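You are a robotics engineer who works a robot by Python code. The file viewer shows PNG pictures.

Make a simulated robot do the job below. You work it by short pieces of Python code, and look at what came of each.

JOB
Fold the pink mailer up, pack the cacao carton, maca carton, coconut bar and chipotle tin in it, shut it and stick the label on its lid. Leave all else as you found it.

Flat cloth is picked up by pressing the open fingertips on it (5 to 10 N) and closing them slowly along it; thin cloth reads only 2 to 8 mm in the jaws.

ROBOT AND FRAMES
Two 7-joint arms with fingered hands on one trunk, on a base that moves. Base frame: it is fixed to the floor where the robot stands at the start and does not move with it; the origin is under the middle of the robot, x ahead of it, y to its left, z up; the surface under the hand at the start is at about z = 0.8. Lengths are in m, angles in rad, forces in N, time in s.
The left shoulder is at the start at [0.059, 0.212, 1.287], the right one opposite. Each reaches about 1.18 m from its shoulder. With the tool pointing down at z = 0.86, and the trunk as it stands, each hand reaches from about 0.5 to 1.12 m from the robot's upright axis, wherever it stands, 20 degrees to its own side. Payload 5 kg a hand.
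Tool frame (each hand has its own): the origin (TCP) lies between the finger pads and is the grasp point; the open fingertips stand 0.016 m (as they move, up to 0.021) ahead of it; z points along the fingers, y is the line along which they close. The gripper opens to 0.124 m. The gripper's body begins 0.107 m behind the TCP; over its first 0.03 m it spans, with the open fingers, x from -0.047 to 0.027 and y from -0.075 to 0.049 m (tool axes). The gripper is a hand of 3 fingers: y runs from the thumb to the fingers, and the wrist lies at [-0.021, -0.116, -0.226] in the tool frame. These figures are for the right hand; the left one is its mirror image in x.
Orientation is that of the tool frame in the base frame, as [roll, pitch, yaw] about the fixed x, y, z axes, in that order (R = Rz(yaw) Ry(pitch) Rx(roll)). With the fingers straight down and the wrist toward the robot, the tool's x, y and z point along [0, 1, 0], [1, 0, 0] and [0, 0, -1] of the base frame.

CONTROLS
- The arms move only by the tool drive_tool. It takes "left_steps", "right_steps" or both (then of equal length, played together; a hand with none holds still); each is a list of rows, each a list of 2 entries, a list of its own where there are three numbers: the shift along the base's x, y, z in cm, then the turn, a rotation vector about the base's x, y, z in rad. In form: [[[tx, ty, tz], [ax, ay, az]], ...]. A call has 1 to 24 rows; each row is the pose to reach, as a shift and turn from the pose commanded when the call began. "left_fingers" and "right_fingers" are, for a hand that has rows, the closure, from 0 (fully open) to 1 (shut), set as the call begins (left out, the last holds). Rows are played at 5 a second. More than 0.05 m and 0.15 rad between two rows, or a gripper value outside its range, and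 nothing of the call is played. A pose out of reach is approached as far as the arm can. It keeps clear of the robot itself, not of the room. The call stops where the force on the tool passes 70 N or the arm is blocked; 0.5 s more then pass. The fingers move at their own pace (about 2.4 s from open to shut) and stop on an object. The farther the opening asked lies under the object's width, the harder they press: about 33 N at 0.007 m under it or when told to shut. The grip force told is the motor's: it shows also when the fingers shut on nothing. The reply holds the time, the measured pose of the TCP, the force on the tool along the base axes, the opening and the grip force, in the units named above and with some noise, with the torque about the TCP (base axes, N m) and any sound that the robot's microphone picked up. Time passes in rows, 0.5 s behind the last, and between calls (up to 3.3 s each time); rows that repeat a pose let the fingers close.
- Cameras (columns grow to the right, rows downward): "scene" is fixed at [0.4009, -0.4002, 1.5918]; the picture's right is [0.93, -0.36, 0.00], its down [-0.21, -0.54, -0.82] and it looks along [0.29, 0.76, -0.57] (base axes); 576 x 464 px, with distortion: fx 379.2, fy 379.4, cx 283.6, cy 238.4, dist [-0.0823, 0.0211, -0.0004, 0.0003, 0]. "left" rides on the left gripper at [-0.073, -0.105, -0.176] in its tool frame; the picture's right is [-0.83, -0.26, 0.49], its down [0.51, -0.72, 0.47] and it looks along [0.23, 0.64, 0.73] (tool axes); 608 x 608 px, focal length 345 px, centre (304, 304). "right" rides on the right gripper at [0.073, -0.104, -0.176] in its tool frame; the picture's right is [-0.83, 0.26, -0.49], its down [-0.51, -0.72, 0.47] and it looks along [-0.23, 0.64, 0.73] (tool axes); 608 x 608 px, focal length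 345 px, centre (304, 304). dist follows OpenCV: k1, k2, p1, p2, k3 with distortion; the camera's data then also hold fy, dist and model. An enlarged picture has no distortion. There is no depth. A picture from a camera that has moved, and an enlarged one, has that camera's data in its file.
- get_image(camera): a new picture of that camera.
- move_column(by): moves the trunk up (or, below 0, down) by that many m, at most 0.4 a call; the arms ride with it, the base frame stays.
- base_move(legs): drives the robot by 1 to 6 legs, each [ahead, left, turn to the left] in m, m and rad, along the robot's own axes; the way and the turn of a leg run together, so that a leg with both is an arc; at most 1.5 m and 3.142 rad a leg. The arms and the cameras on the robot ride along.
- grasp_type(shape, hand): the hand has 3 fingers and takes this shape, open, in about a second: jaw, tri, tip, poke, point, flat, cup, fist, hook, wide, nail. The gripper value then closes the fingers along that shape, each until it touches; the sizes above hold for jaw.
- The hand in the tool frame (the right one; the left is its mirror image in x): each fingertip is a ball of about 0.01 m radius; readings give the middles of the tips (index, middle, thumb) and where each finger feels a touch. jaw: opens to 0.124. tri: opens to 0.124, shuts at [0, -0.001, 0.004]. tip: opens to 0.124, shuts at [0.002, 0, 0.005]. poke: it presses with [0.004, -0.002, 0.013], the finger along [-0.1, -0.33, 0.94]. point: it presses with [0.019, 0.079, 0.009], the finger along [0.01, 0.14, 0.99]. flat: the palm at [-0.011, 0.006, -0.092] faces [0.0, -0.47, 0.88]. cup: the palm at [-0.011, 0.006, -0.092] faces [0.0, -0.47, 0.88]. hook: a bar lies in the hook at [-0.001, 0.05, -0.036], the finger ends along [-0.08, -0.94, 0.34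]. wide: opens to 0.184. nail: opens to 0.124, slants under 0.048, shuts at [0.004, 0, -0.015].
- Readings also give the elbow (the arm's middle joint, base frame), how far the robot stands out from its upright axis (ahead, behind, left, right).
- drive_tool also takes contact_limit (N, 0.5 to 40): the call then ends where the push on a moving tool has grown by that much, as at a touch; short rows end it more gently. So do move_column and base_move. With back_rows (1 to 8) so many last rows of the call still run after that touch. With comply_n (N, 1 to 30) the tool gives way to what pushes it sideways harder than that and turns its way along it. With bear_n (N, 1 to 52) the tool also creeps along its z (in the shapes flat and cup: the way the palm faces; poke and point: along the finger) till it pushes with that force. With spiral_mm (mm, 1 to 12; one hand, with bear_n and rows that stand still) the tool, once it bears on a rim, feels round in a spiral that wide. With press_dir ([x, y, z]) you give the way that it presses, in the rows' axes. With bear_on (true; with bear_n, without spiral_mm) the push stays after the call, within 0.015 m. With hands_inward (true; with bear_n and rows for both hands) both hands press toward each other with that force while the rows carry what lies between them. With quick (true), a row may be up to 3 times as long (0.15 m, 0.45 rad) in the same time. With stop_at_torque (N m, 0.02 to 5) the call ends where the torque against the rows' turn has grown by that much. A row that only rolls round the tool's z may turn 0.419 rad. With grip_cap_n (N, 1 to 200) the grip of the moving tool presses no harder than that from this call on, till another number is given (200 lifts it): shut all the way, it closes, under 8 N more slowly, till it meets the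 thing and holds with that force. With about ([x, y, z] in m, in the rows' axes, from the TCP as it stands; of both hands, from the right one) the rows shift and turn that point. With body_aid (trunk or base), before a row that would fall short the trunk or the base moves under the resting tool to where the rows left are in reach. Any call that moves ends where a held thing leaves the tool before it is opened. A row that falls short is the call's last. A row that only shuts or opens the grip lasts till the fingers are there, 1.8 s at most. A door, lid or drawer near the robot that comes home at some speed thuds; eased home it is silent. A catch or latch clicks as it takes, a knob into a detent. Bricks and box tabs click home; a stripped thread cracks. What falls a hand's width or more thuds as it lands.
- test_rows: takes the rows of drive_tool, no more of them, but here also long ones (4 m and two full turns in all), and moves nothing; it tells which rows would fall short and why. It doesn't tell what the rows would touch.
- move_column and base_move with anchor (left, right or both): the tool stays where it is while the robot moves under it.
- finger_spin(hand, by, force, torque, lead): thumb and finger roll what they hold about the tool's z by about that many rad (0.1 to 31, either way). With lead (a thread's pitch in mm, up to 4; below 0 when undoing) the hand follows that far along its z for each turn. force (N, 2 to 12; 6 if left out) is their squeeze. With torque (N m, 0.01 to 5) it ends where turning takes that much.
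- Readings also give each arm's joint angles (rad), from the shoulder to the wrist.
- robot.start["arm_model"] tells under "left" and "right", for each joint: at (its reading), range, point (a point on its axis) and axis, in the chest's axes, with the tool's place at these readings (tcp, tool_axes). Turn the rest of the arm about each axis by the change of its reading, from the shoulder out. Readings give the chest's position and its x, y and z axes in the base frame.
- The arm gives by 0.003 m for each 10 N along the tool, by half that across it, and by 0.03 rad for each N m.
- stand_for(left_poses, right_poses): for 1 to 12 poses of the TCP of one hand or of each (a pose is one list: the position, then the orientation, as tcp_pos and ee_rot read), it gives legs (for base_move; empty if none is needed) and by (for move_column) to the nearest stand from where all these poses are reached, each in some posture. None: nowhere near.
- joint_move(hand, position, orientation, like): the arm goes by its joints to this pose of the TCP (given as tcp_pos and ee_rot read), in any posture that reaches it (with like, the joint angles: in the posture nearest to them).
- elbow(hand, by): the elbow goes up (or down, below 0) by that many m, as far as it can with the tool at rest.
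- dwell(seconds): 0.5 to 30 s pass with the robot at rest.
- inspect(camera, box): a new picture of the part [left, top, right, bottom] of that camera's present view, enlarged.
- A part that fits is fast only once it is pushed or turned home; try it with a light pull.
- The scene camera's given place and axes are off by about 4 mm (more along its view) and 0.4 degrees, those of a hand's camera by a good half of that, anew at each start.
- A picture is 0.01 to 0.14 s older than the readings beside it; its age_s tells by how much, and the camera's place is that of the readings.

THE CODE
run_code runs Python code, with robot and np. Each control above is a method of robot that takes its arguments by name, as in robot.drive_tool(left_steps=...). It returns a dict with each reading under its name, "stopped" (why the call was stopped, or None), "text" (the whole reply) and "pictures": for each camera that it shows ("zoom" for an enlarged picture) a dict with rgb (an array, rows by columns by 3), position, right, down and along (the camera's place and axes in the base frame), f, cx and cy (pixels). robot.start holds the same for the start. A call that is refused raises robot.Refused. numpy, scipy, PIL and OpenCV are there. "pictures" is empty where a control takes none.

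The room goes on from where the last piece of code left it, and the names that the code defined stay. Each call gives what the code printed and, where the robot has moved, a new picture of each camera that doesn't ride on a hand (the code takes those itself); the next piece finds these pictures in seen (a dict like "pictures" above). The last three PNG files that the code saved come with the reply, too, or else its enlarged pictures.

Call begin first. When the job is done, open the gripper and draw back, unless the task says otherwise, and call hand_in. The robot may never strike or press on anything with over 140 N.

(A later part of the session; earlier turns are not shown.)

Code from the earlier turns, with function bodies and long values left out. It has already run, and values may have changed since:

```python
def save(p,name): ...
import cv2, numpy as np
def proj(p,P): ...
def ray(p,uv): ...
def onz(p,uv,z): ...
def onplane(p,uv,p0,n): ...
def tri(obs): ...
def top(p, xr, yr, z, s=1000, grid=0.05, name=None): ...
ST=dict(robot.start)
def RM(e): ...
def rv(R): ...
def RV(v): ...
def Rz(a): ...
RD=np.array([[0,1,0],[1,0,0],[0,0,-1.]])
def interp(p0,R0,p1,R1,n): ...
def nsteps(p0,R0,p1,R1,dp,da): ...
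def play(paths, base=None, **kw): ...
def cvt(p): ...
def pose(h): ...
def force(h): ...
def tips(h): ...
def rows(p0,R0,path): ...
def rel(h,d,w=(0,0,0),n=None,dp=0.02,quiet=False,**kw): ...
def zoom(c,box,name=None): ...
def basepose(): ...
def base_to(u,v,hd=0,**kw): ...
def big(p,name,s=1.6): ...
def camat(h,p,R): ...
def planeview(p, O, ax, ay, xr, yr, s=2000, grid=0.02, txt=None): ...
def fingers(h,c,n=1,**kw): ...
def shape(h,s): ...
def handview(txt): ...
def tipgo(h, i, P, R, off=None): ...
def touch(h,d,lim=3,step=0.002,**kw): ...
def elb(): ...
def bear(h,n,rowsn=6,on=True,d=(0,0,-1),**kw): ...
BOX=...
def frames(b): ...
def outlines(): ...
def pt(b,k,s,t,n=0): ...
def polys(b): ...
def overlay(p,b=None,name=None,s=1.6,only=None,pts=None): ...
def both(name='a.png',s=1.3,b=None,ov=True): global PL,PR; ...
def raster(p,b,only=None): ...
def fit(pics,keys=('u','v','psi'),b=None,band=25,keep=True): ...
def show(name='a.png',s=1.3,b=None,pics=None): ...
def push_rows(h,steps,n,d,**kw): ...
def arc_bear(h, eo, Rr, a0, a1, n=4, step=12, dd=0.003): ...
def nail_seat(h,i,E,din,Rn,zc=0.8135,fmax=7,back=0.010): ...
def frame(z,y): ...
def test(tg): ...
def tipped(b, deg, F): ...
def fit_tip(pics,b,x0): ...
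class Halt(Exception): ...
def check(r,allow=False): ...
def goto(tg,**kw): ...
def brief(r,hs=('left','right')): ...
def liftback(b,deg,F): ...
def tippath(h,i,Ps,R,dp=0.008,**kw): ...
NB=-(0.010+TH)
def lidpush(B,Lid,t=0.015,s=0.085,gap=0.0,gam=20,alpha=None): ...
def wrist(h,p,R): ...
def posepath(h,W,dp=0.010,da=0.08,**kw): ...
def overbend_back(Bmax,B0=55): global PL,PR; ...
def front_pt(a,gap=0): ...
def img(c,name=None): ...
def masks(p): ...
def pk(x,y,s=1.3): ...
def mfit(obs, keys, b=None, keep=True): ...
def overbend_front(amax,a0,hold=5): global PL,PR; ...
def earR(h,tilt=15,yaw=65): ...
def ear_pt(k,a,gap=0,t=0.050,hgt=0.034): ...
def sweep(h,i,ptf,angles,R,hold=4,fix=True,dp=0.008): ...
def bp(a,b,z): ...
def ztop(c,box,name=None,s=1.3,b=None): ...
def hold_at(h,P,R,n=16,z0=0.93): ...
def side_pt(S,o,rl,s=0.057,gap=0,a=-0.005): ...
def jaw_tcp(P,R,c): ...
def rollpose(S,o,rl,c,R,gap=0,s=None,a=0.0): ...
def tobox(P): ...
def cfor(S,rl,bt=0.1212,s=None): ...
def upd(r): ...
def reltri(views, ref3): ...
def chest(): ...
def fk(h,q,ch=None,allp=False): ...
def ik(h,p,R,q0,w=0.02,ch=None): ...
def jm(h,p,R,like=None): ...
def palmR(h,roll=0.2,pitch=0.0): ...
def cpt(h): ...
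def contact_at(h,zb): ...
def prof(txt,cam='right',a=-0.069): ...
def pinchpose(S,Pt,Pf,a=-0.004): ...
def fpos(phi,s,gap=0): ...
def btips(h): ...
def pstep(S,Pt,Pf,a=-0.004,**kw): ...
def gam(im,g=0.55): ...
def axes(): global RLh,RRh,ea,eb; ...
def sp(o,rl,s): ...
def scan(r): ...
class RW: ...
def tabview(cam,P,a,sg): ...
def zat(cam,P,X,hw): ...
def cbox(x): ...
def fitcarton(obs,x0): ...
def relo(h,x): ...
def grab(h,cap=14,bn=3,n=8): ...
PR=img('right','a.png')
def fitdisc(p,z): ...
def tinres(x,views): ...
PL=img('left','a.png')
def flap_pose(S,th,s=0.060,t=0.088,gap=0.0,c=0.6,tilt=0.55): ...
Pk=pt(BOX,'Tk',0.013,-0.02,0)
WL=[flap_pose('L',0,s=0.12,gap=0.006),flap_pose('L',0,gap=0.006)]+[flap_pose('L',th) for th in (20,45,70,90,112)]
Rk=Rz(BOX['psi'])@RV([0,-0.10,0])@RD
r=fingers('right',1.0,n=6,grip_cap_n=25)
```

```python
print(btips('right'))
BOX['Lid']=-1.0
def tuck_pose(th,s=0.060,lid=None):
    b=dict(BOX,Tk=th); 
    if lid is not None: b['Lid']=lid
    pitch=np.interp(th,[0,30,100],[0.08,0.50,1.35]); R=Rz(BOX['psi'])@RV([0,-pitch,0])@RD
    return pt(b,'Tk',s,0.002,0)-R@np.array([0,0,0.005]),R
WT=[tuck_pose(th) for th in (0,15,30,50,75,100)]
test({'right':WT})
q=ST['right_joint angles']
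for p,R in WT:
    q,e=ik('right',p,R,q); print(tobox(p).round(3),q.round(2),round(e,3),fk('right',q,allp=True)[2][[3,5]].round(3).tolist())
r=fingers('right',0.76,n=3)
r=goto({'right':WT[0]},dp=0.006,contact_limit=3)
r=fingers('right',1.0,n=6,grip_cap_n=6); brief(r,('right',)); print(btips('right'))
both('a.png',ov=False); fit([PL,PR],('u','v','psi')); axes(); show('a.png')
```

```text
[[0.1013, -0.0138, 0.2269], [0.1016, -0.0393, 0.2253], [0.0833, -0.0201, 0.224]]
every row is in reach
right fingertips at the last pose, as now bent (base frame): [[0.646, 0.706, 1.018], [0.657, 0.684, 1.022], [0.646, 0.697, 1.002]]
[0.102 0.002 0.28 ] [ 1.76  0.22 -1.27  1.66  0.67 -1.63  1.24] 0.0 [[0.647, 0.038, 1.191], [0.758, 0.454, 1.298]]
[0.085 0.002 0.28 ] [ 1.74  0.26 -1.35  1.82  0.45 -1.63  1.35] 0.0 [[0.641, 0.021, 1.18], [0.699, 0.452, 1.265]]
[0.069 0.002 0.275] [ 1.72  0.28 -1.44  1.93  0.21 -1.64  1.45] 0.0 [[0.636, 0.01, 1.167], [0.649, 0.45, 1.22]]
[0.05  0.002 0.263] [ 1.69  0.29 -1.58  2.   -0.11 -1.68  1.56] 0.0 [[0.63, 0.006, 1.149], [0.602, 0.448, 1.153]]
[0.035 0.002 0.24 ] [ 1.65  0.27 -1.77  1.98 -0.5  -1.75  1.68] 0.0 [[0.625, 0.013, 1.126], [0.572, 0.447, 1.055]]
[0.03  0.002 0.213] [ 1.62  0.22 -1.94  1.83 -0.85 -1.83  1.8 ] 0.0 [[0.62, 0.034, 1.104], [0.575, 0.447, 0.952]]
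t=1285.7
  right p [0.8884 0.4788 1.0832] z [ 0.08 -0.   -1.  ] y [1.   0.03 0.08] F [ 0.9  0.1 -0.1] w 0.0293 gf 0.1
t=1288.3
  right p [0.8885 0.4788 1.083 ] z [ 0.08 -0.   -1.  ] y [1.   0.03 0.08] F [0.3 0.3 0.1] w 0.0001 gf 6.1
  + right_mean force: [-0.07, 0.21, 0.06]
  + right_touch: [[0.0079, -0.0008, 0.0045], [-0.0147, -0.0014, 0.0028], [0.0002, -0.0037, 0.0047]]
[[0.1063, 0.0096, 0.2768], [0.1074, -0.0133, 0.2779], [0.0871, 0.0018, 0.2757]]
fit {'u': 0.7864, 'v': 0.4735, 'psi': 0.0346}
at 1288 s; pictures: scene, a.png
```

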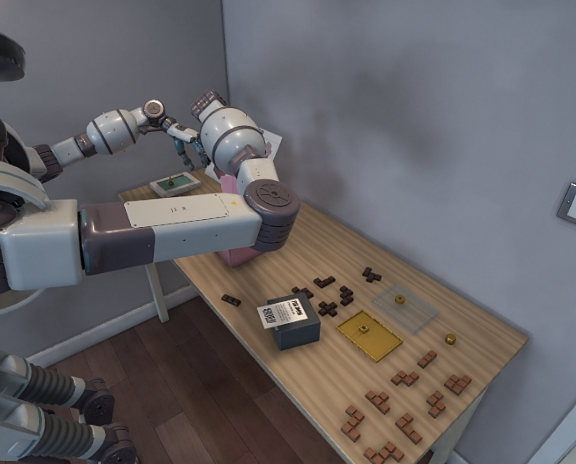

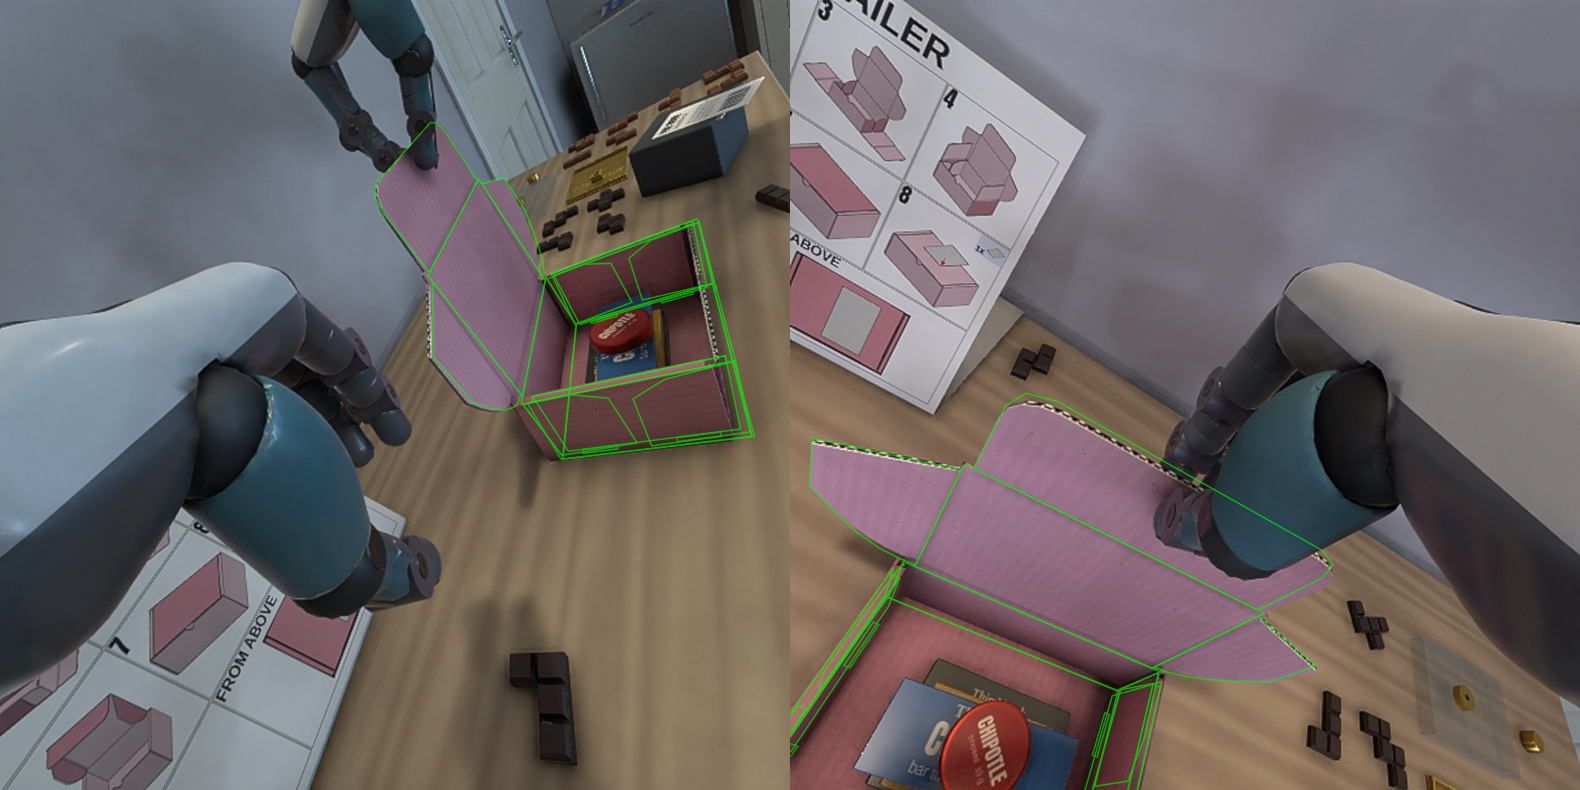

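```python
BOX.update(u=0.790,v=0.4735,Lid=0.0)
r=posepath('right',[tuck_pose(th) for th in (8,16,24,32,40)],dp=0.004,da=0.05,contact_limit=8); print(btips('right'))
BOX['Tk']=40; both('a.png')
```

```text
t=1291.5 STOPPED: stopped in row 13 (right hand): the force on the tool changed by as much as
  right p [0.8555 0.4775 1.0817] z [ 0.49  0.02 -0.87] y [0.87 0.03 0.49] F [-0.1  0.   1.6] w 0.0001 gf 6.0
  + right_touch: [[0.0074, 0.001, 0.0023], [-0.0157, 0.0011, 0.0019], [-0.0002, -0.0041, 0.0056]]
[[0.0748, 0.0096, 0.2777], [0.0756, -0.0146, 0.2792], [0.0565, 0.0017, 0.2713]]
at 1292 s; pictures: scene, a.png
```

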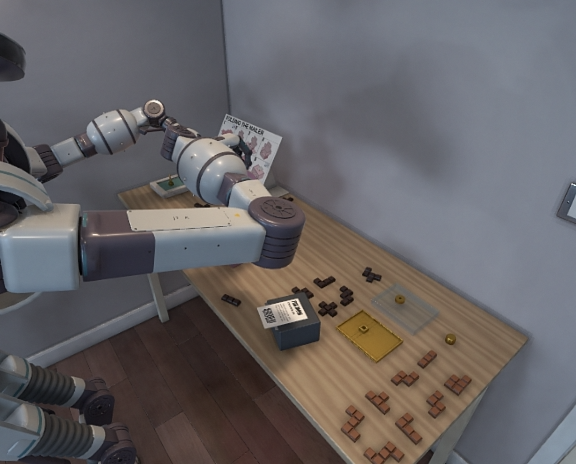

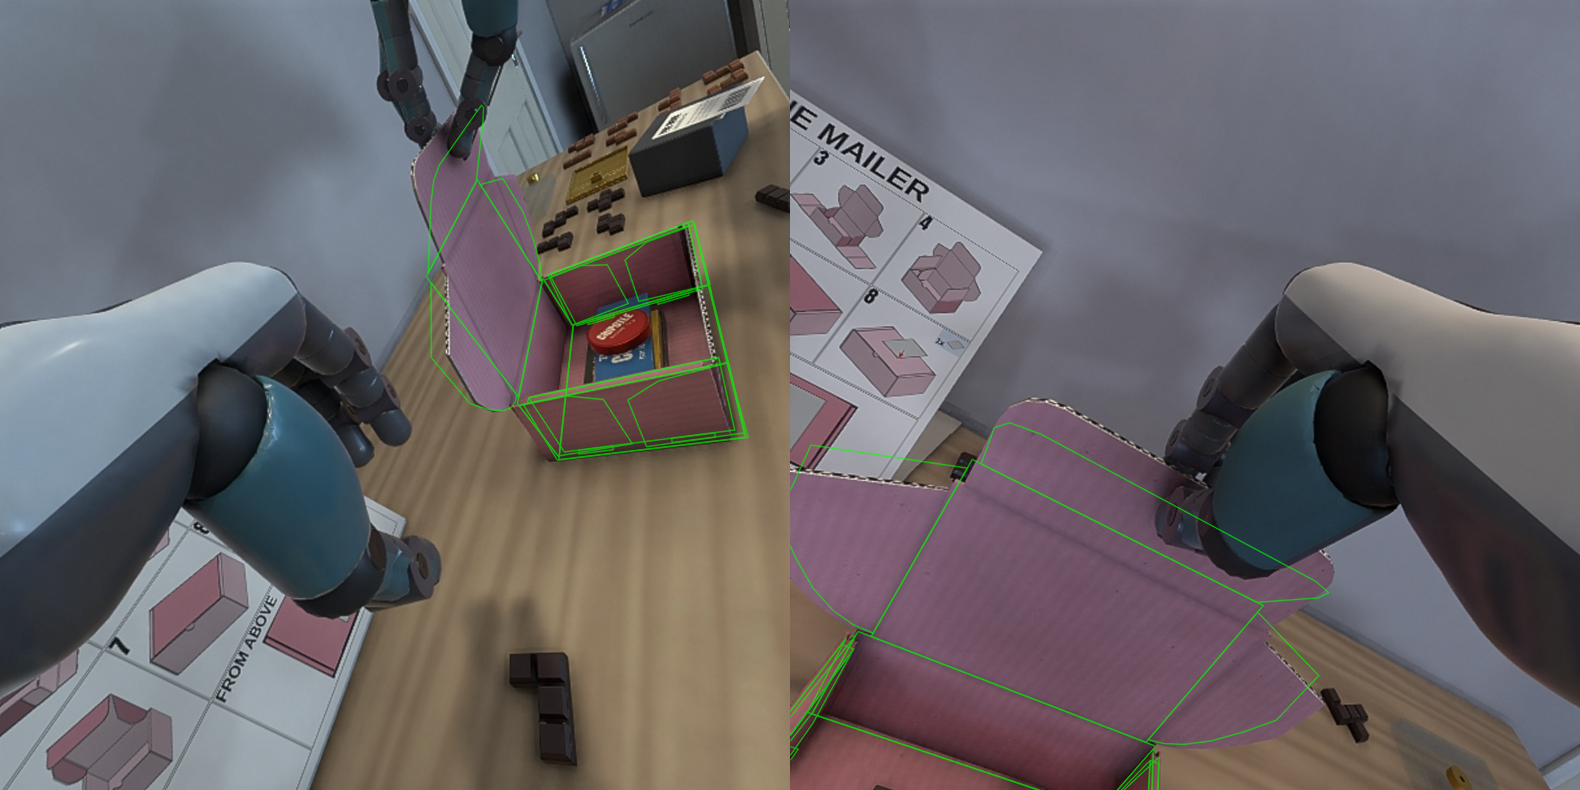

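```python
for grp in ((36,44,52),(60,70)):
    r=posepath('right',[tuck_pose(th) for th in grp],dp=0.004,da=0.05,contact_limit=14); print(btips('right'))
    if r['stopped']: break
BOX['Tk']=70; both('a.png')
```

```text
t=1293.8
  right p [0.8333 0.478  1.0674] z [ 0.7   0.03 -0.72] y [0.72 0.02 0.7 ] F [-2.7 -0.6 13.6] w 0.0001 gf 5.8
  + right_touch: [[0.008, 0.0011, 0.0041], [-0.0159, 0.0021, 0.0017], [0.0007, -0.0028, 0.006]]
[[0.053, 0.0116, 0.2662], [0.0525, -0.0127, 0.2687], [0.0373, 0.0033, 0.2558]]
t=1295.6
  right p [0.8225 0.4772 1.0469] z [ 0.83  0.03 -0.56] y [0.56 0.02 0.83] F [-2.7  0.8 10.9] w 0.0001 gf 6.2
  + right_touch: [[0.0072, 0.0014, 0.0038], [-0.015, 0.002, 0.0026], [0.0008, -0.0037, 0.0058]]
[[0.0418, 0.0112, 0.2476], [0.0405, -0.0121, 0.2501], [0.0286, 0.0037, 0.234]]
at 1296 s; pictures: scene, a.png
```

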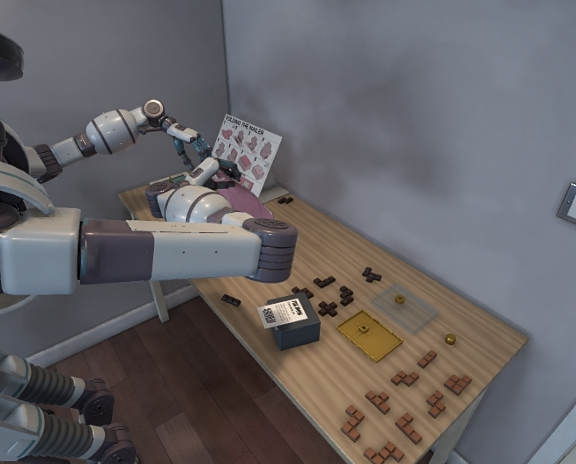

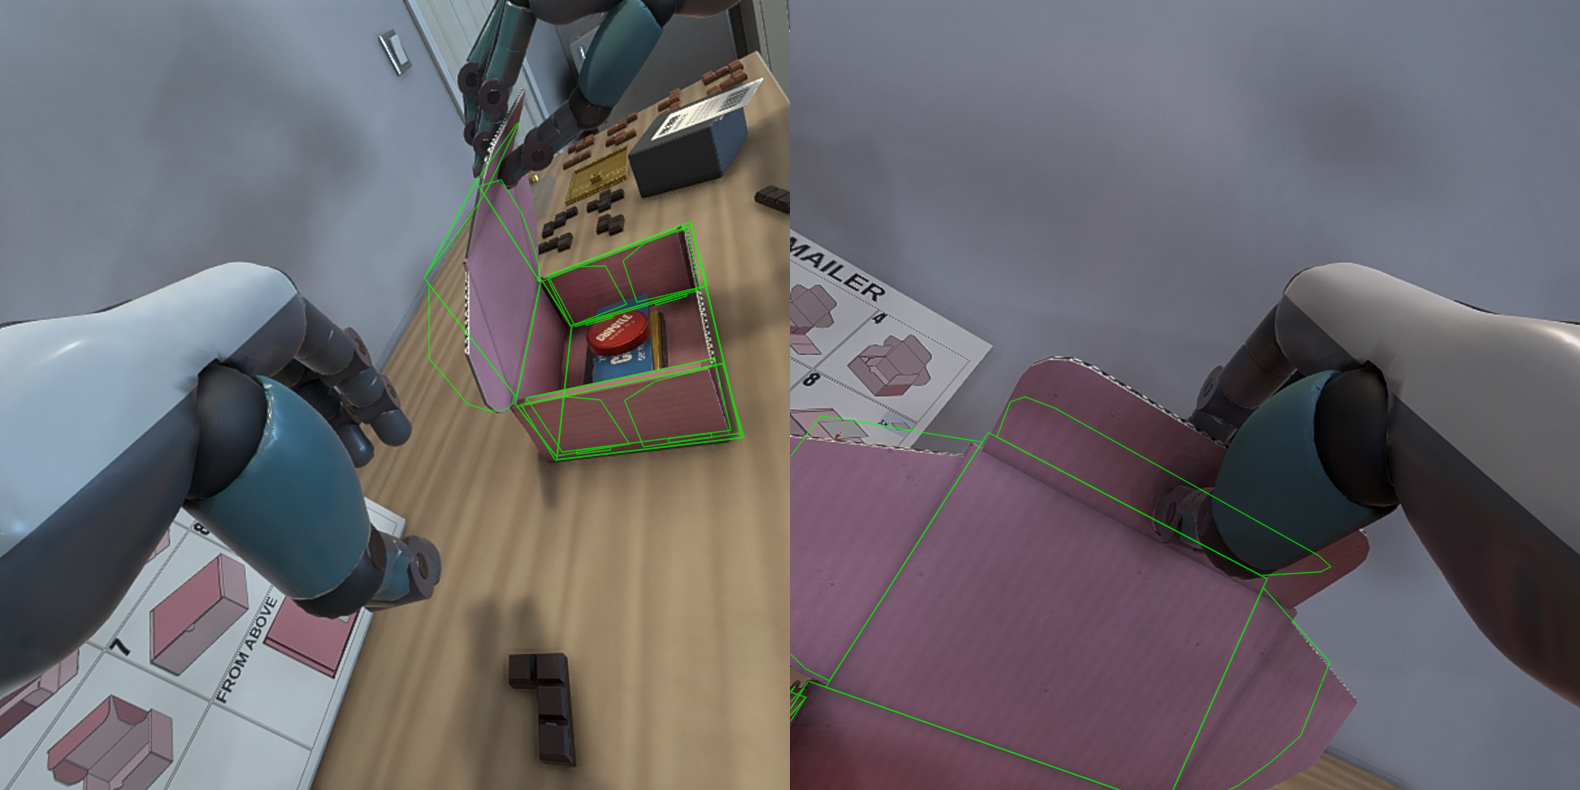

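```python
BOX.update(Lid=15,Tk=30)
obs=[('Lid',0.139,0.097,0,pk(466,263)),('Lid',0.139,0.097,0,pk(978,447)),('DL',0.069,0.062,0,pk(467,355)),('DR',0.069,0.110,0,pk(1357,701)),('Tk',0.068,0.087,0,pk(1040,362)),('Tk',0.068,-0.087,0,pk(1368,540)),('Lid',0.139,-0.097,0,pk(1296,608))]
mfit(obs,('Lid','Tk')); show('a.png')
print(tobox(pt(BOX,'Tk',0,0,0)),tobox(pt(BOX,'Tk',0.073,0,0)),force('right'))
f=frames(BOX)['Tk']; print([(round((t-f[0])@f[1],4),round((t-f[0])@f[3],4)) for t in tips('right')])
```

```text
mfit {'Lid': 14.3464, 'Tk': 35.0691} res [-1.8 -0.7 -1.7 -4.8 16.  36.1 -1.3 -8.7  5.4 -4.5  3.8  5.6 -2.2 -2.6]
[ 0.0579 -0.      0.215 ] [ 0.0074 -0.      0.2677] [-2.6777  0.8186 10.9   ]
[(np.float64(0.0347), np.float64(-0.0109)), (np.float64(0.0374), np.float64(-0.0117)), (np.float64(0.034), np.float64(0.008))]
at 1296 s; pictures: a.png
```

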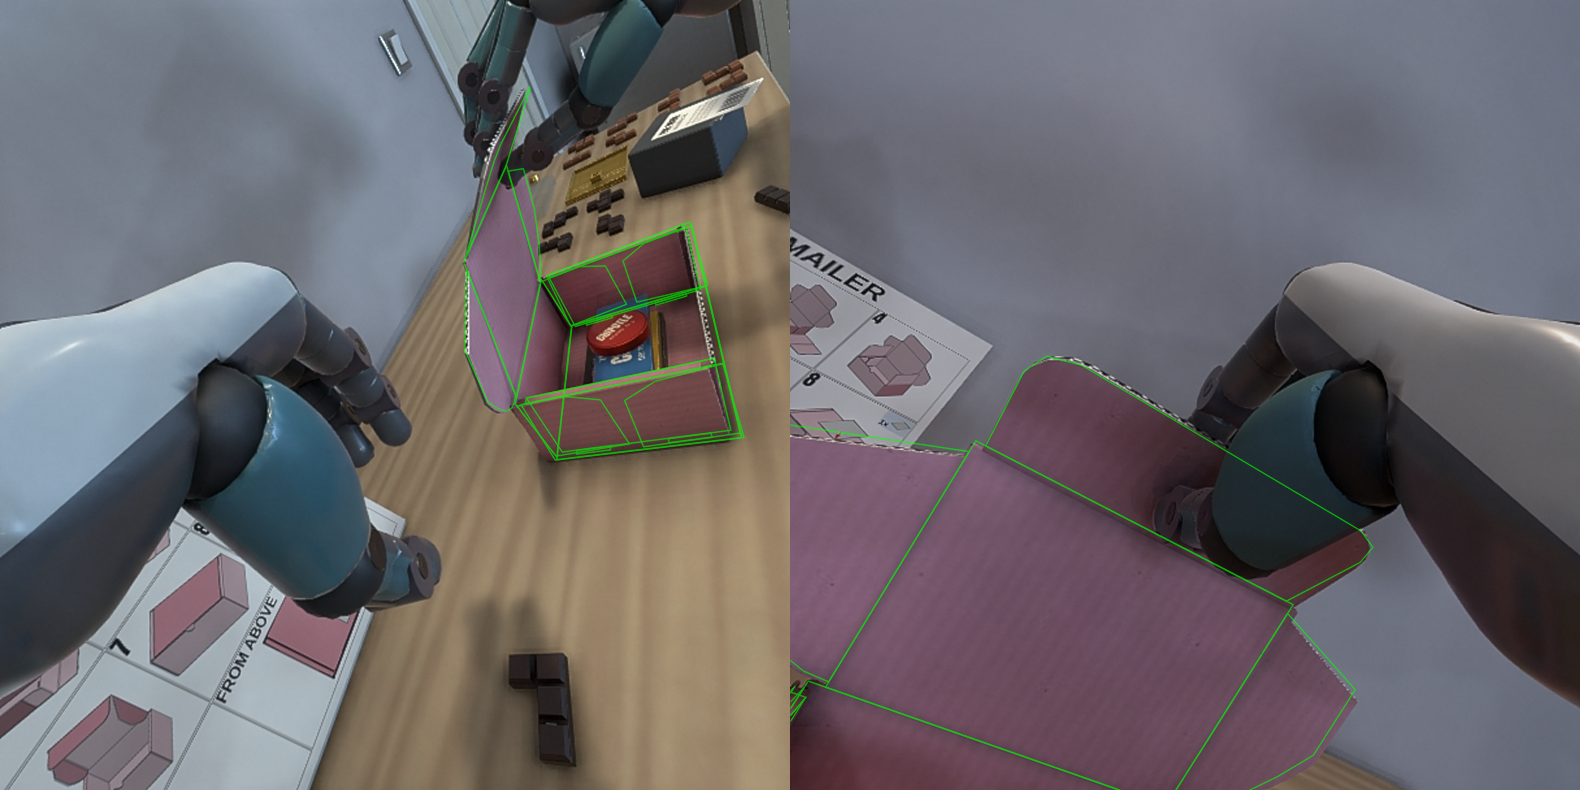

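```python
r=fingers('right',1.0,n=3,grip_cap_n=15)
def tuck_pose2(th,s=0.035):
    b=dict(BOX,Tk=th,Lid=np.interp(th,[35,100],[14.3,4]))
    R=Rz(BOX['psi'])@RV([0,-np.interp(th,[35,100],[0.98,1.38]),0])@RD
    return pt(b,'Tk',s,0.003,-0.001)-R@np.array([0,0,0.005]),R
print(tobox(tuck_pose2(35)[0]),tobox(pose('right')[0]))
for grp in ((42,50,58,66),(74,82,90,98)):
    r=posepath('right',[tuck_pose2(th) for th in grp],dp=0.003,da=0.05,contact_limit=12); print(btips('right'))
    if r['stopped']: break
print(ST['right_joint angles'])
BOX.update(Tk=98,Lid=4); both('a.png')
```

```text
[0.0304 0.003  0.2438] [0.0339 0.0035 0.2429]
t=1298.5
  right p [0.8236 0.4769 1.0336] z [ 0.92  0.03 -0.39] y [0.39 0.01 0.92] F [-1.9  2.3  9.5] w 0.0001 gf 14.6
  + right_touch: [[0.0069, -0.0002, 0.0055], [-0.0159, 0.0, 0.0045], [-0.0003, -0.0031, 0.0032]]
[[0.0417, 0.0096, 0.2363], [0.0403, -0.0121, 0.2378], [0.0317, 0.0025, 0.2201]]
t=1300.5
  right p [0.8324 0.477  1.0176] z [ 0.98  0.03 -0.19] y [0.19 0.01 0.98] F [-2.2  0.6 11.7] w 0.0001 gf 15.1
  + right_touch: [[0.0078, 0.0012, 0.0085], [-0.0155, 0.0004, 0.006], [-0.0001, -0.0041, 0.0013]]
[[0.0494, 0.0094, 0.2218], [0.0472, -0.0127, 0.222], [0.0426, 0.0021, 0.2035]]
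[1.527, 0.253, -1.831, 1.796, -0.949, -1.731, 1.758]
at 1301 s; pictures: scene, a.png
```

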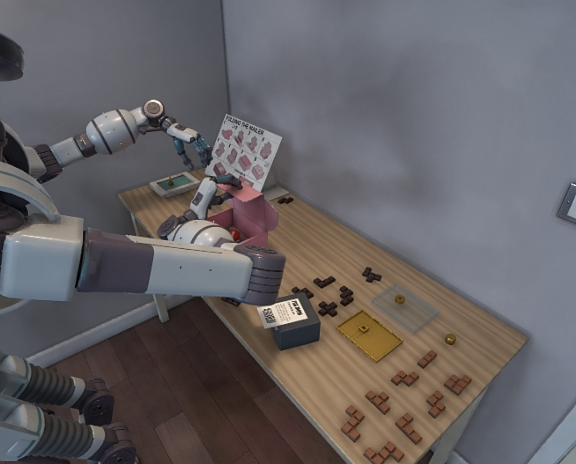

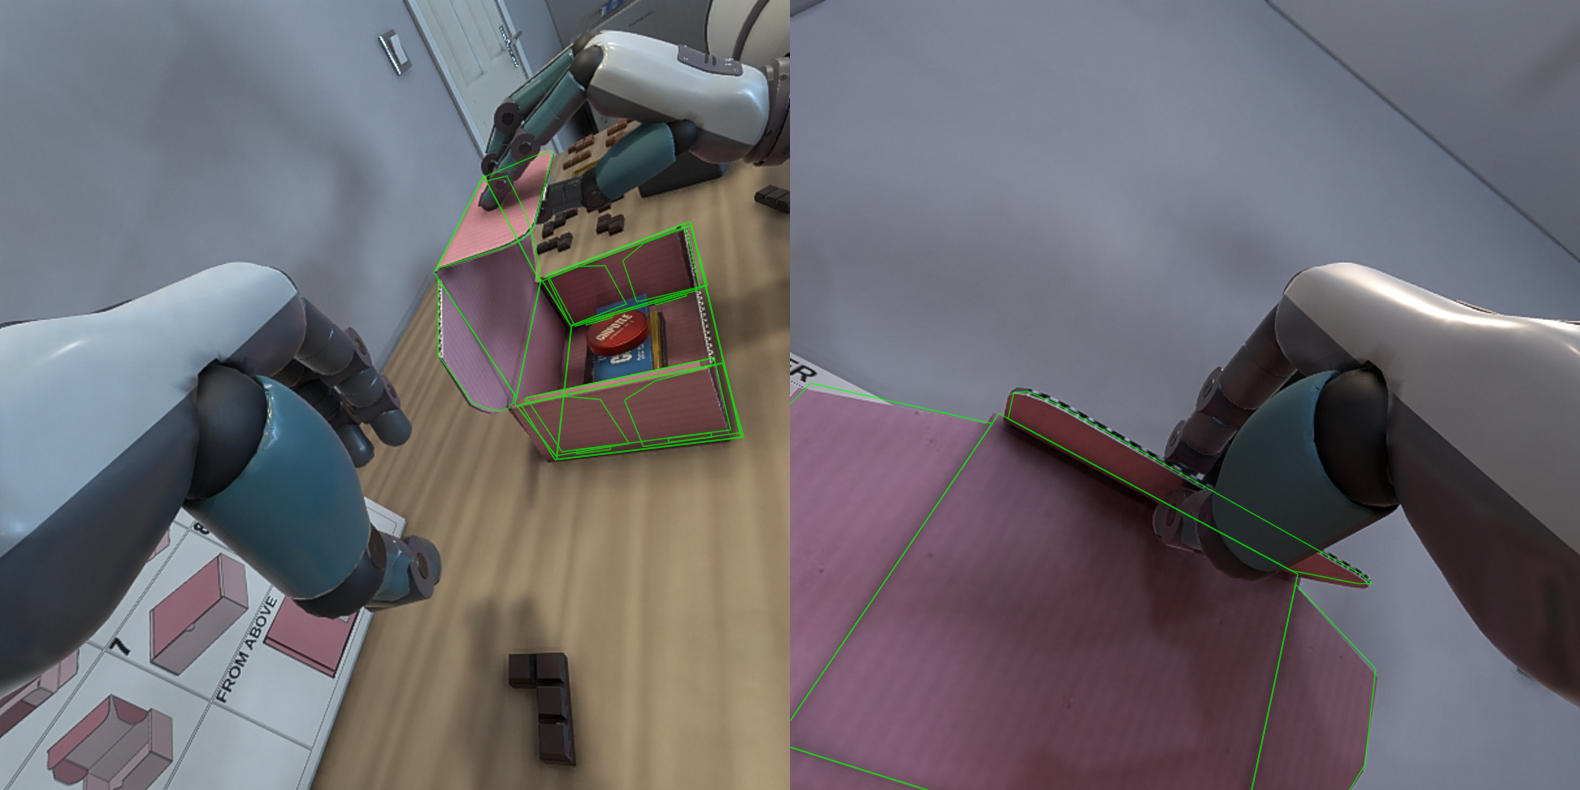

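```python
def tp3(th):
    b=dict(BOX,Tk=th,Lid=4); R=Rz(BOX['psi'])@RV([0,-1.25,0])@RD
    return pt(b,'Tk',0.035,0.003,-0.001)-R@np.array([0,0,0.005]),R
r=posepath('right',[tp3(86),tp3(74)],dp=0.004)
r=fingers('right',0.7,n=4,grip_cap_n=40)
p,R=pose('right'); goto({'right':(p-R[:,2]*0.07,R)},dp=0.01,quiet=True)
goto({'right':([0.73,0.36,1.05],Rz(0.3)@RV([0,-0.7,0])@RD)},quiet=True)
goto({'right':([0.74,0.25,1.0],Rz(1.05)@RV([0,-0.35,0])@RD)},quiet=True); print(ST['right_joint angles']); elb()
both('a.png',ov=False); BOX.update(Tk=71,Lid=4); fit([PL,PR],('u','v','psi')); fit([PL,PR],('Lid','Tk')); axes(); show('a.png')
```

```text
t=1301.6
  right p [0.8371 0.4787 1.0278] z [ 0.95  0.04 -0.32] y [0.32 0.01 0.95] F [ 0.2 -1.4  4.2] w 0.0001 gf 15.3
  + right_touch: [[0.0086, 0.0006, 0.0065], [-0.0148, -0.0014, 0.0054], [0.0004, -0.0043, 0.0018]]
[2.157, 1.025, -2.039, 2.161, 1.194, -0.278, 0.311]
elbows [0.332 0.941 1.085] [ 0.459 -0.285  1.311]
fit {'u': 0.7958, 'v': 0.4729, 'psi': 0.0353}
fit {'Lid': 5.1198, 'Tk': 58.6179}
at 1311 s; pictures: scene, a.png
```

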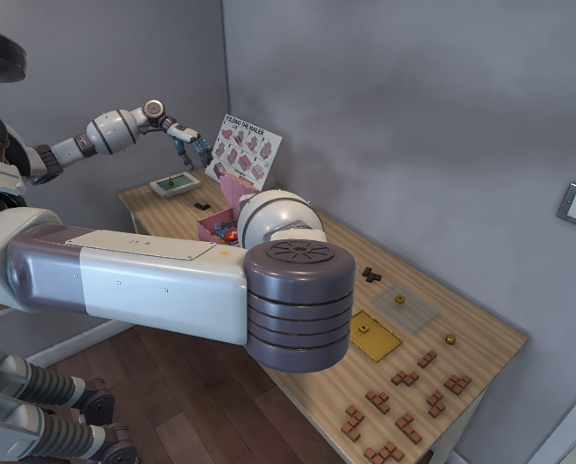

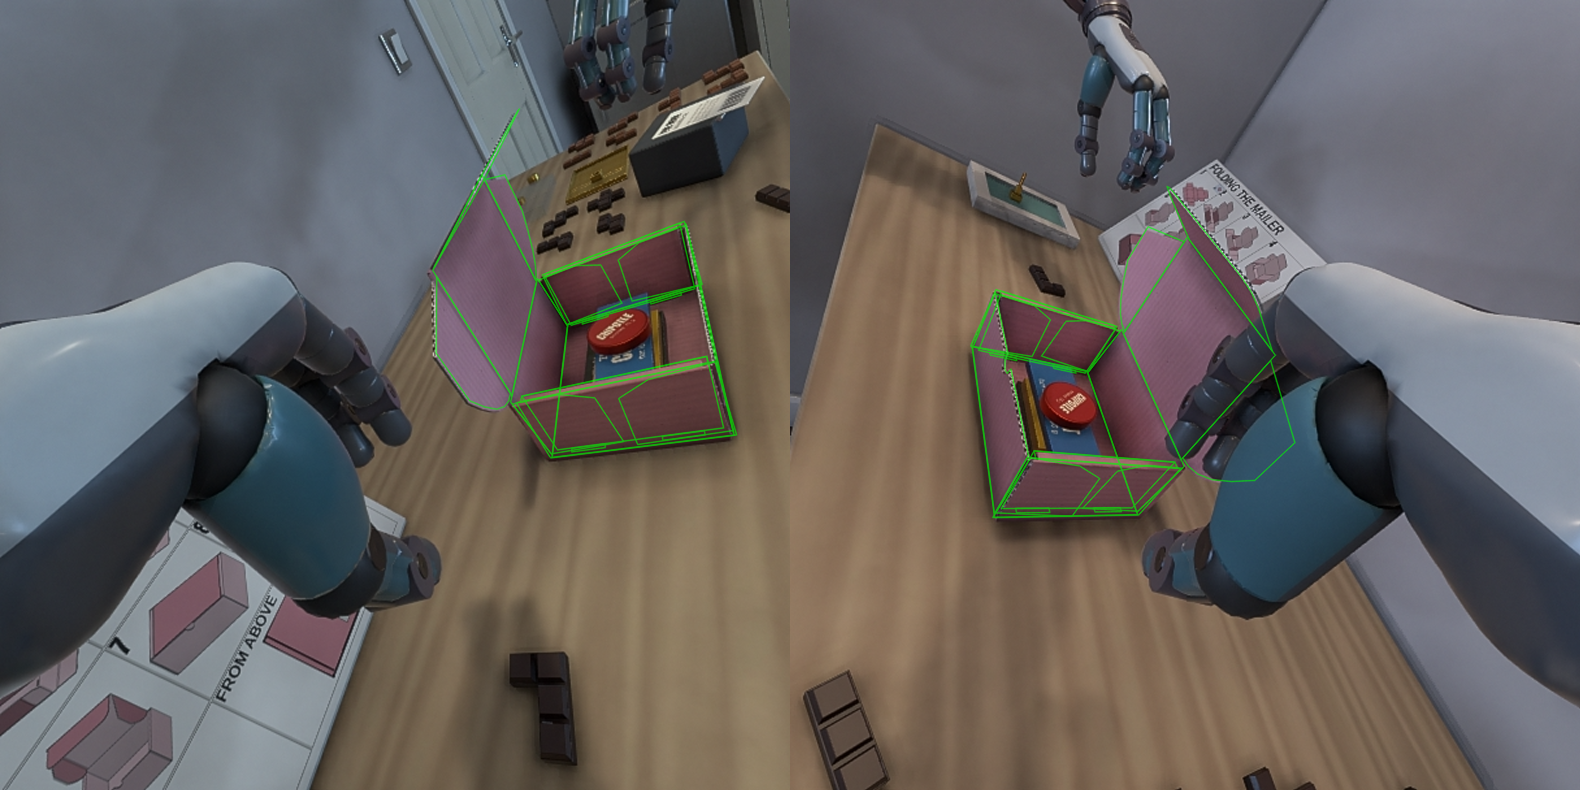

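```python
r=upd(robot.elbow(hand='right',by=-0.17)); print(ST['right_joint angles']); elb()
X,e=tri([pk(617,329),pk(1069,403)]); print(tobox(X),e); tb=tobox(X)
fingers('right',0.05,n=5)
Rh=Rz(BOX['psi']+np.pi/2)@RV([0,-0.2,0])@RD
off=(np.array(ST['right_fingertips'][0])+np.array(ST['right_fingertips'][1]))/2
W=[(tipgo('right',0,bp(tb[0]-0.012,-0.13,0.12),Rh,off),Rh),(tipgo('right',0,bp(tb[0]-0.008,tb[1],0.108),Rh,off),Rh),(tipgo('right',0,bp(tb[0]-0.002,tb[1],0.074),Rh,off),Rh)]
r=posepath('right',W[:1],dp=0.02); r=posepath('right',W[1:],dp=0.008,contact_limit=3)
if not r['stopped']:
    r=touch('right',[0,0,-0.018],lim=3,quiet=True); r=bear('right',20); print(btips('right'),ST['right_joint angles']); elb()
both('a.png')
```

```text
[1.401, 1.033, -1.148, 2.157, 1.276, -0.665, 0.014]
elbows [0.334 0.941 1.086] [ 0.422 -0.286  1.146]
[-0.0013 -0.0061  0.0445] [0.8745907727407352, 0.8156808882982685]
t=1317.6
  right p [0.7861 0.2755 0.9124] z [-0.01  0.2  -0.98] y [-0.03  0.98  0.2 ] F [ 0.7  0.4 -0.3] w 0.1169 gf 0.0
t=1324.8
  right p [0.7936 0.3985 0.8663] z [-0.01  0.2  -0.98] y [-0.04  0.98  0.2 ] F [0.1 0.3 0.5] w 0.1169 gf 0.0
t=1328.8
  right p [0.7933 0.3963 0.8477] z [-0.    0.24 -0.97] y [-0.04  0.97  0.24] F [-1.7 -3.1 19. ] w 0.1174 gf 0.1
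  + right_mean force: [-0.24, -3.04, 13.05]
  + right_touch: [[0.0082, 0.0658, 0.0133], [-0.0103, 0.0737, 0.0149], None]
[[-0.0137, -0.0091, 0.057], [0.0099, -0.0067, 0.0587], [-0.0045, -0.1437, 0.0258]] [1.396, 0.553, -1.253, 1.595, 1.717, -0.894, -0.878]
elbows [0.33  0.942 1.083] [ 0.545 -0.116  1.055]
at 1329 s; pictures: scene, a.png
```

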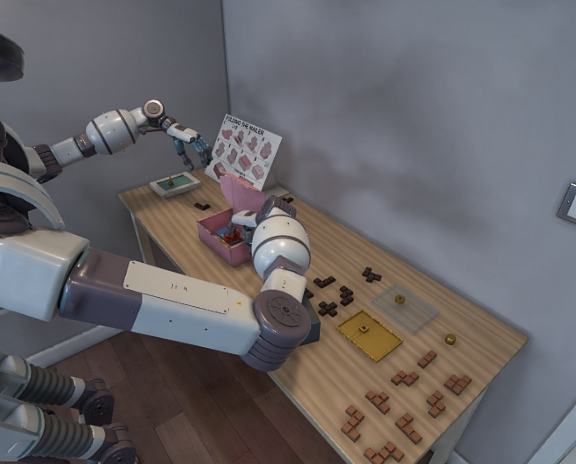

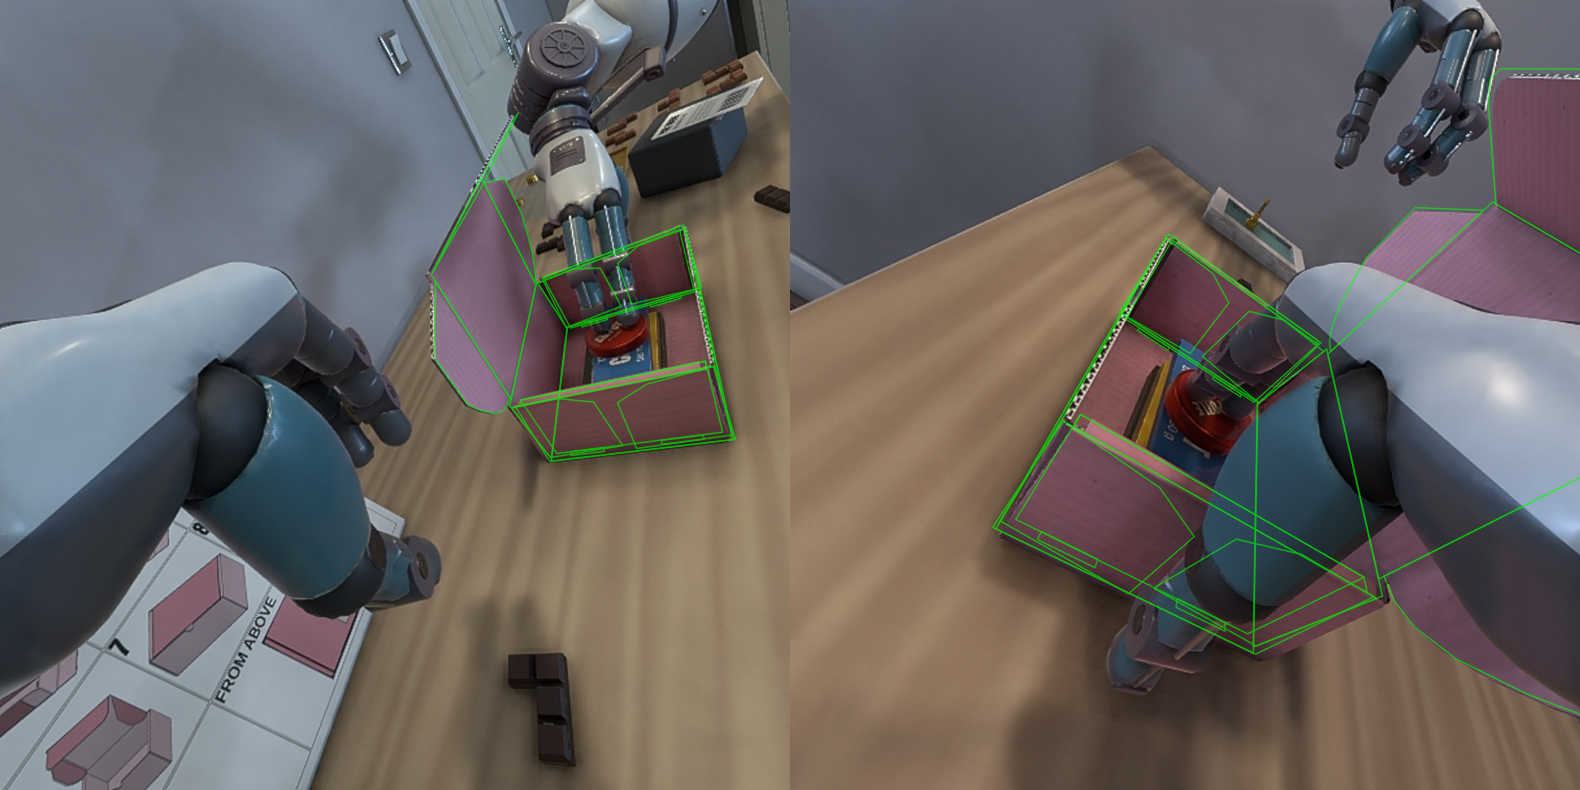

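```python
BOX.update(Lid=4,DL=5)
fp=lambda S,th,**k: flap_pose(S,th,**{**dict(s=0.054,t=0.038),**k})
p,R=fp('L',0,s=0.12,gap=0.008); goto({'left':(p+[-0.04,0.01,0.05],R)},left_fingers=0.6,quiet=True); goto({'left':(p,R)},quiet=True)
r=goto({'left':fp('L',0,gap=0.008)},dp=0.008,contact_limit=3); print(btips('left')); elb()
for grp in ((0,12,24,36,48),):
    r=posepath('left',[fp('L',th) for th in grp],dp=0.004,contact_limit=7); print(btips('left')[:2],force('right').round(1))
BOX['DL']=48; both('a.png')
```

```text
t=1334.6
  left p [0.8908 0.6597 0.9031] z [ 0.13 -0.5  -0.86] y [ 0.21 -0.83  0.52] F [0.  0.7 0.2] w 0.0490 gf 0.1
[[0.0994, 0.1501, 0.1147], [0.1241, 0.1552, 0.1147], [0.0964, 0.212, 0.0803]]
elbows [0.42  0.848 1.009] [ 0.545 -0.113  1.056]
t=1337.8
  left p [0.8409 0.652  0.9061] z [ 0.13 -0.5  -0.86] y [ 0.21 -0.83  0.52] F [ 1.2  2.1 -0.9] w 0.0498 gf 0.1
  + left_touch: [[-0.0181, 0.0456, -0.0083], None, None]
[[0.0494, 0.1442, 0.1177], [0.0741, 0.1494, 0.1177]] [-0.6 -0.2 19.9]
at 1338 s; pictures: scene, a.png
```

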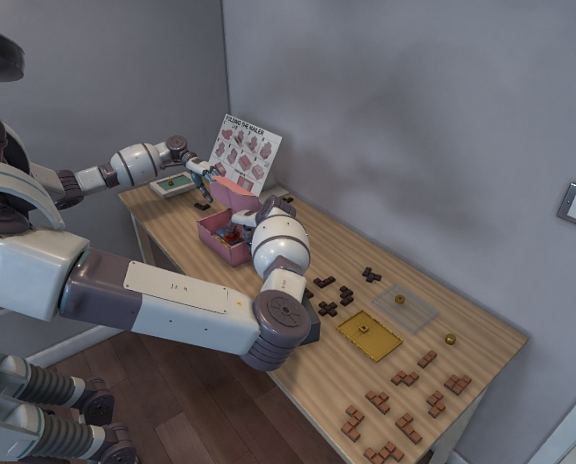

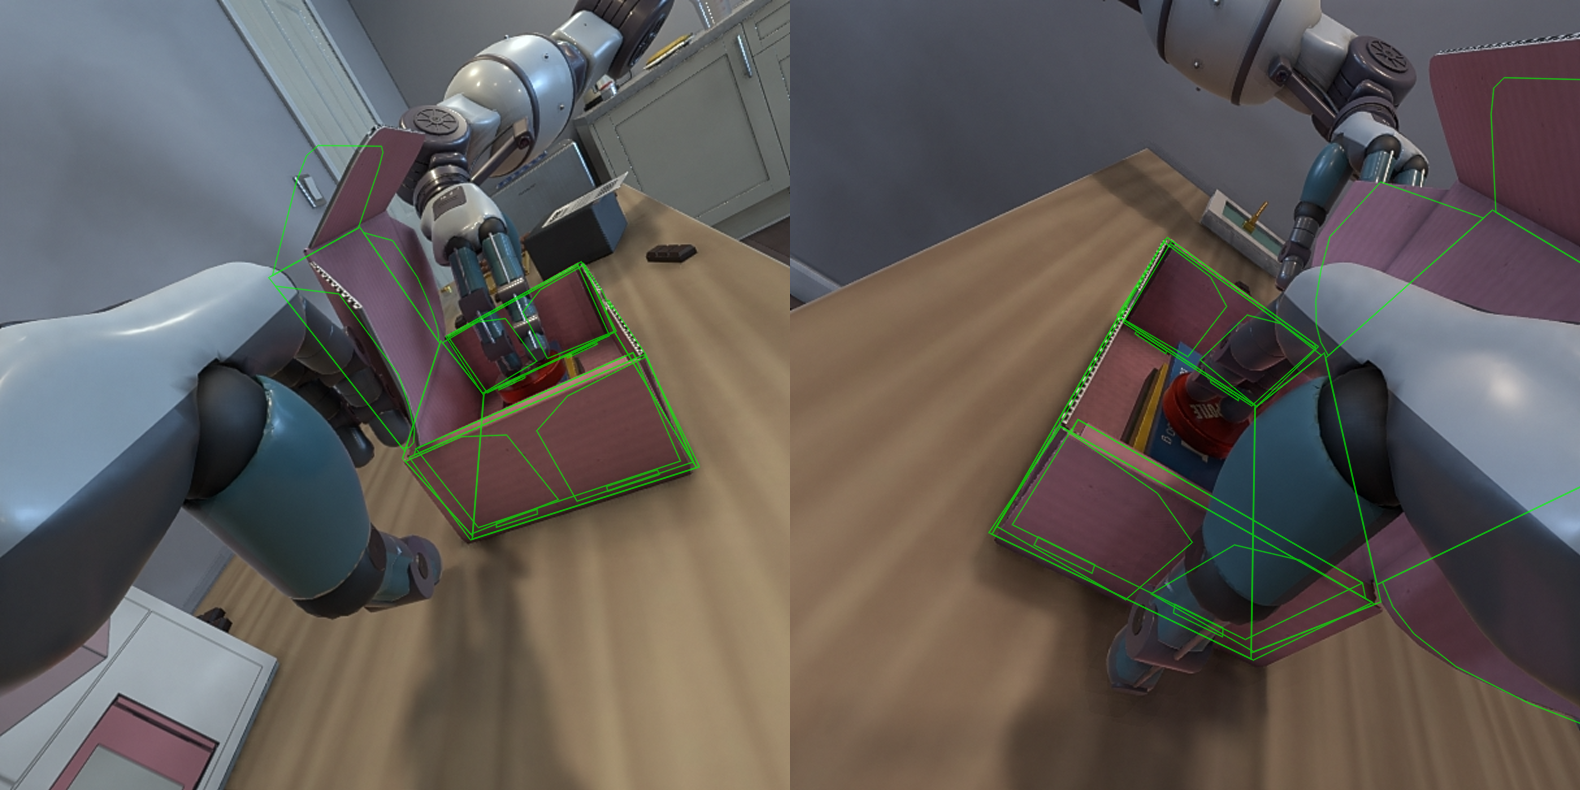

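```python
for grp in ((58,68,78),(88,98,106,114)):
    r=posepath('left',[fp('L',th) for th in grp],dp=0.004,contact_limit=7); print(btips('left')[:2],force('right').round(1))
    if r['stopped']: break
BOX['DL']=114; both('a.png')
```

```text
t=1340.2
  left p [0.8211 0.6273 0.905 ] z [ 0.13 -0.51 -0.85] y [ 0.2  -0.82  0.53] F [ 0.4  2.3 -0.2] w 0.0497 gf 0.0
  + left_touch: [[-0.014, 0.0433, 0.0088], None, None]
[[0.0292, 0.1198, 0.1166], [0.0532, 0.1255, 0.1171]] [-0.1 -0.8 20.4]
t=1342.1 STOPPED: stopped in row 7 (left hand): the force on the tool changed by as much as w
  left p [0.8206 0.6133 0.9056] z [ 0.13 -0.51 -0.85] y [ 0.22 -0.82  0.52] F [ 0.5  4.1 -1.3] w 0.0498 gf 0.1
  + left_touch: [None, [0.0153, 0.0602, -0.0018], None]
[[0.0278, 0.1066, 0.118], [0.0525, 0.1116, 0.1174]] [-0.  -1.  20.6]
at 1342 s; pictures: scene, a.png
```

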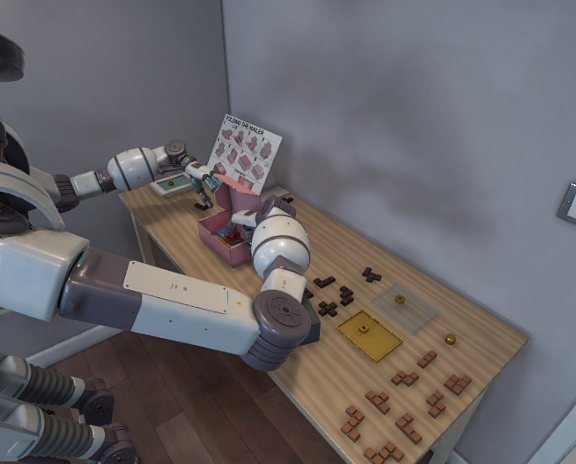

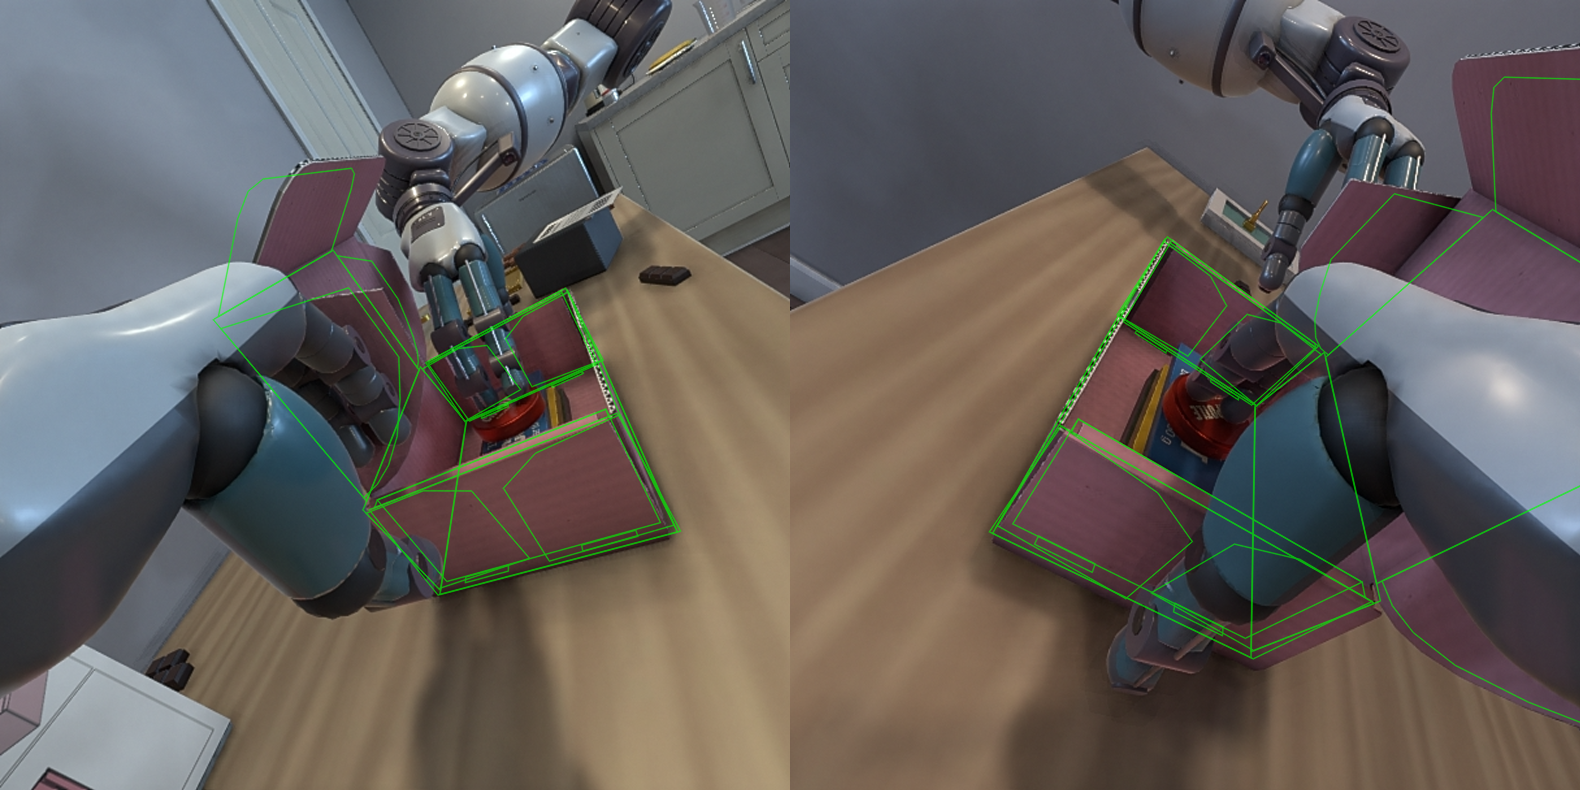

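```python
BOX.update(Lid=14,DL=92)
obs=[('DL',0.069,0.110,0,pk(384,289)),('DL',0.069,0.110,0,pk(1351,180)),('DL',0.069,0.062,0,pk(1303,265)),('Lid',0.139,0.097,0,pk(1471,190)),('DL',0.0,0.133,0,pk(1459,198))]
mfit(obs,('Lid','DL'))
def flap_pose2(S,th,s=0.064,t=0.075,gap=0.003,c=0.6,tilt=0.6):
    sg=1 if S=='L' else -1
    P=pt(dict(BOX,**{'D'+S:th}),'D'+S,s,t,NB-gap)
    R=Rz(BOX['psi']-sg*np.radians(np.interp(th,[0,80,125],[78,78,50])))@RV([0,-tilt,0])@RD
    return P-R@np.array([-0.009*sg,0.0715-0.0615*c,0.005]),R
r=posepath('left',[flap_pose2('L',88),flap_pose2('L',100),flap_pose2('L',108),flap_pose2('L',116)],dp=0.004,da=0.05,contact_limit=8); print(btips('left')[:2],force('right').round(1))
BOX['DL']=116; both('a.png')
```

```text
mfit {'Lid': 12.9, 'DL': 107.4122} res [ 0.5  1.   1.3  5.2  0.7 -5.7 -2.7 -0.6  0.5  0.4]
t=1346.4
  left p [0.7882 0.5851 0.9288] z [ 0.33 -0.46 -0.83] y [ 0.49 -0.67  0.56] F [-0.5  3.2 -1.2] w 0.0490 gf 0.0
  + left_touch: [None, [0.0142, 0.0592, -0.0025], None]
[[0.006, 0.0808, 0.1427], [0.0261, 0.095, 0.1416]] [ 0.  -2.6 19.7]
at 1347 s; pictures: scene, a.png
```

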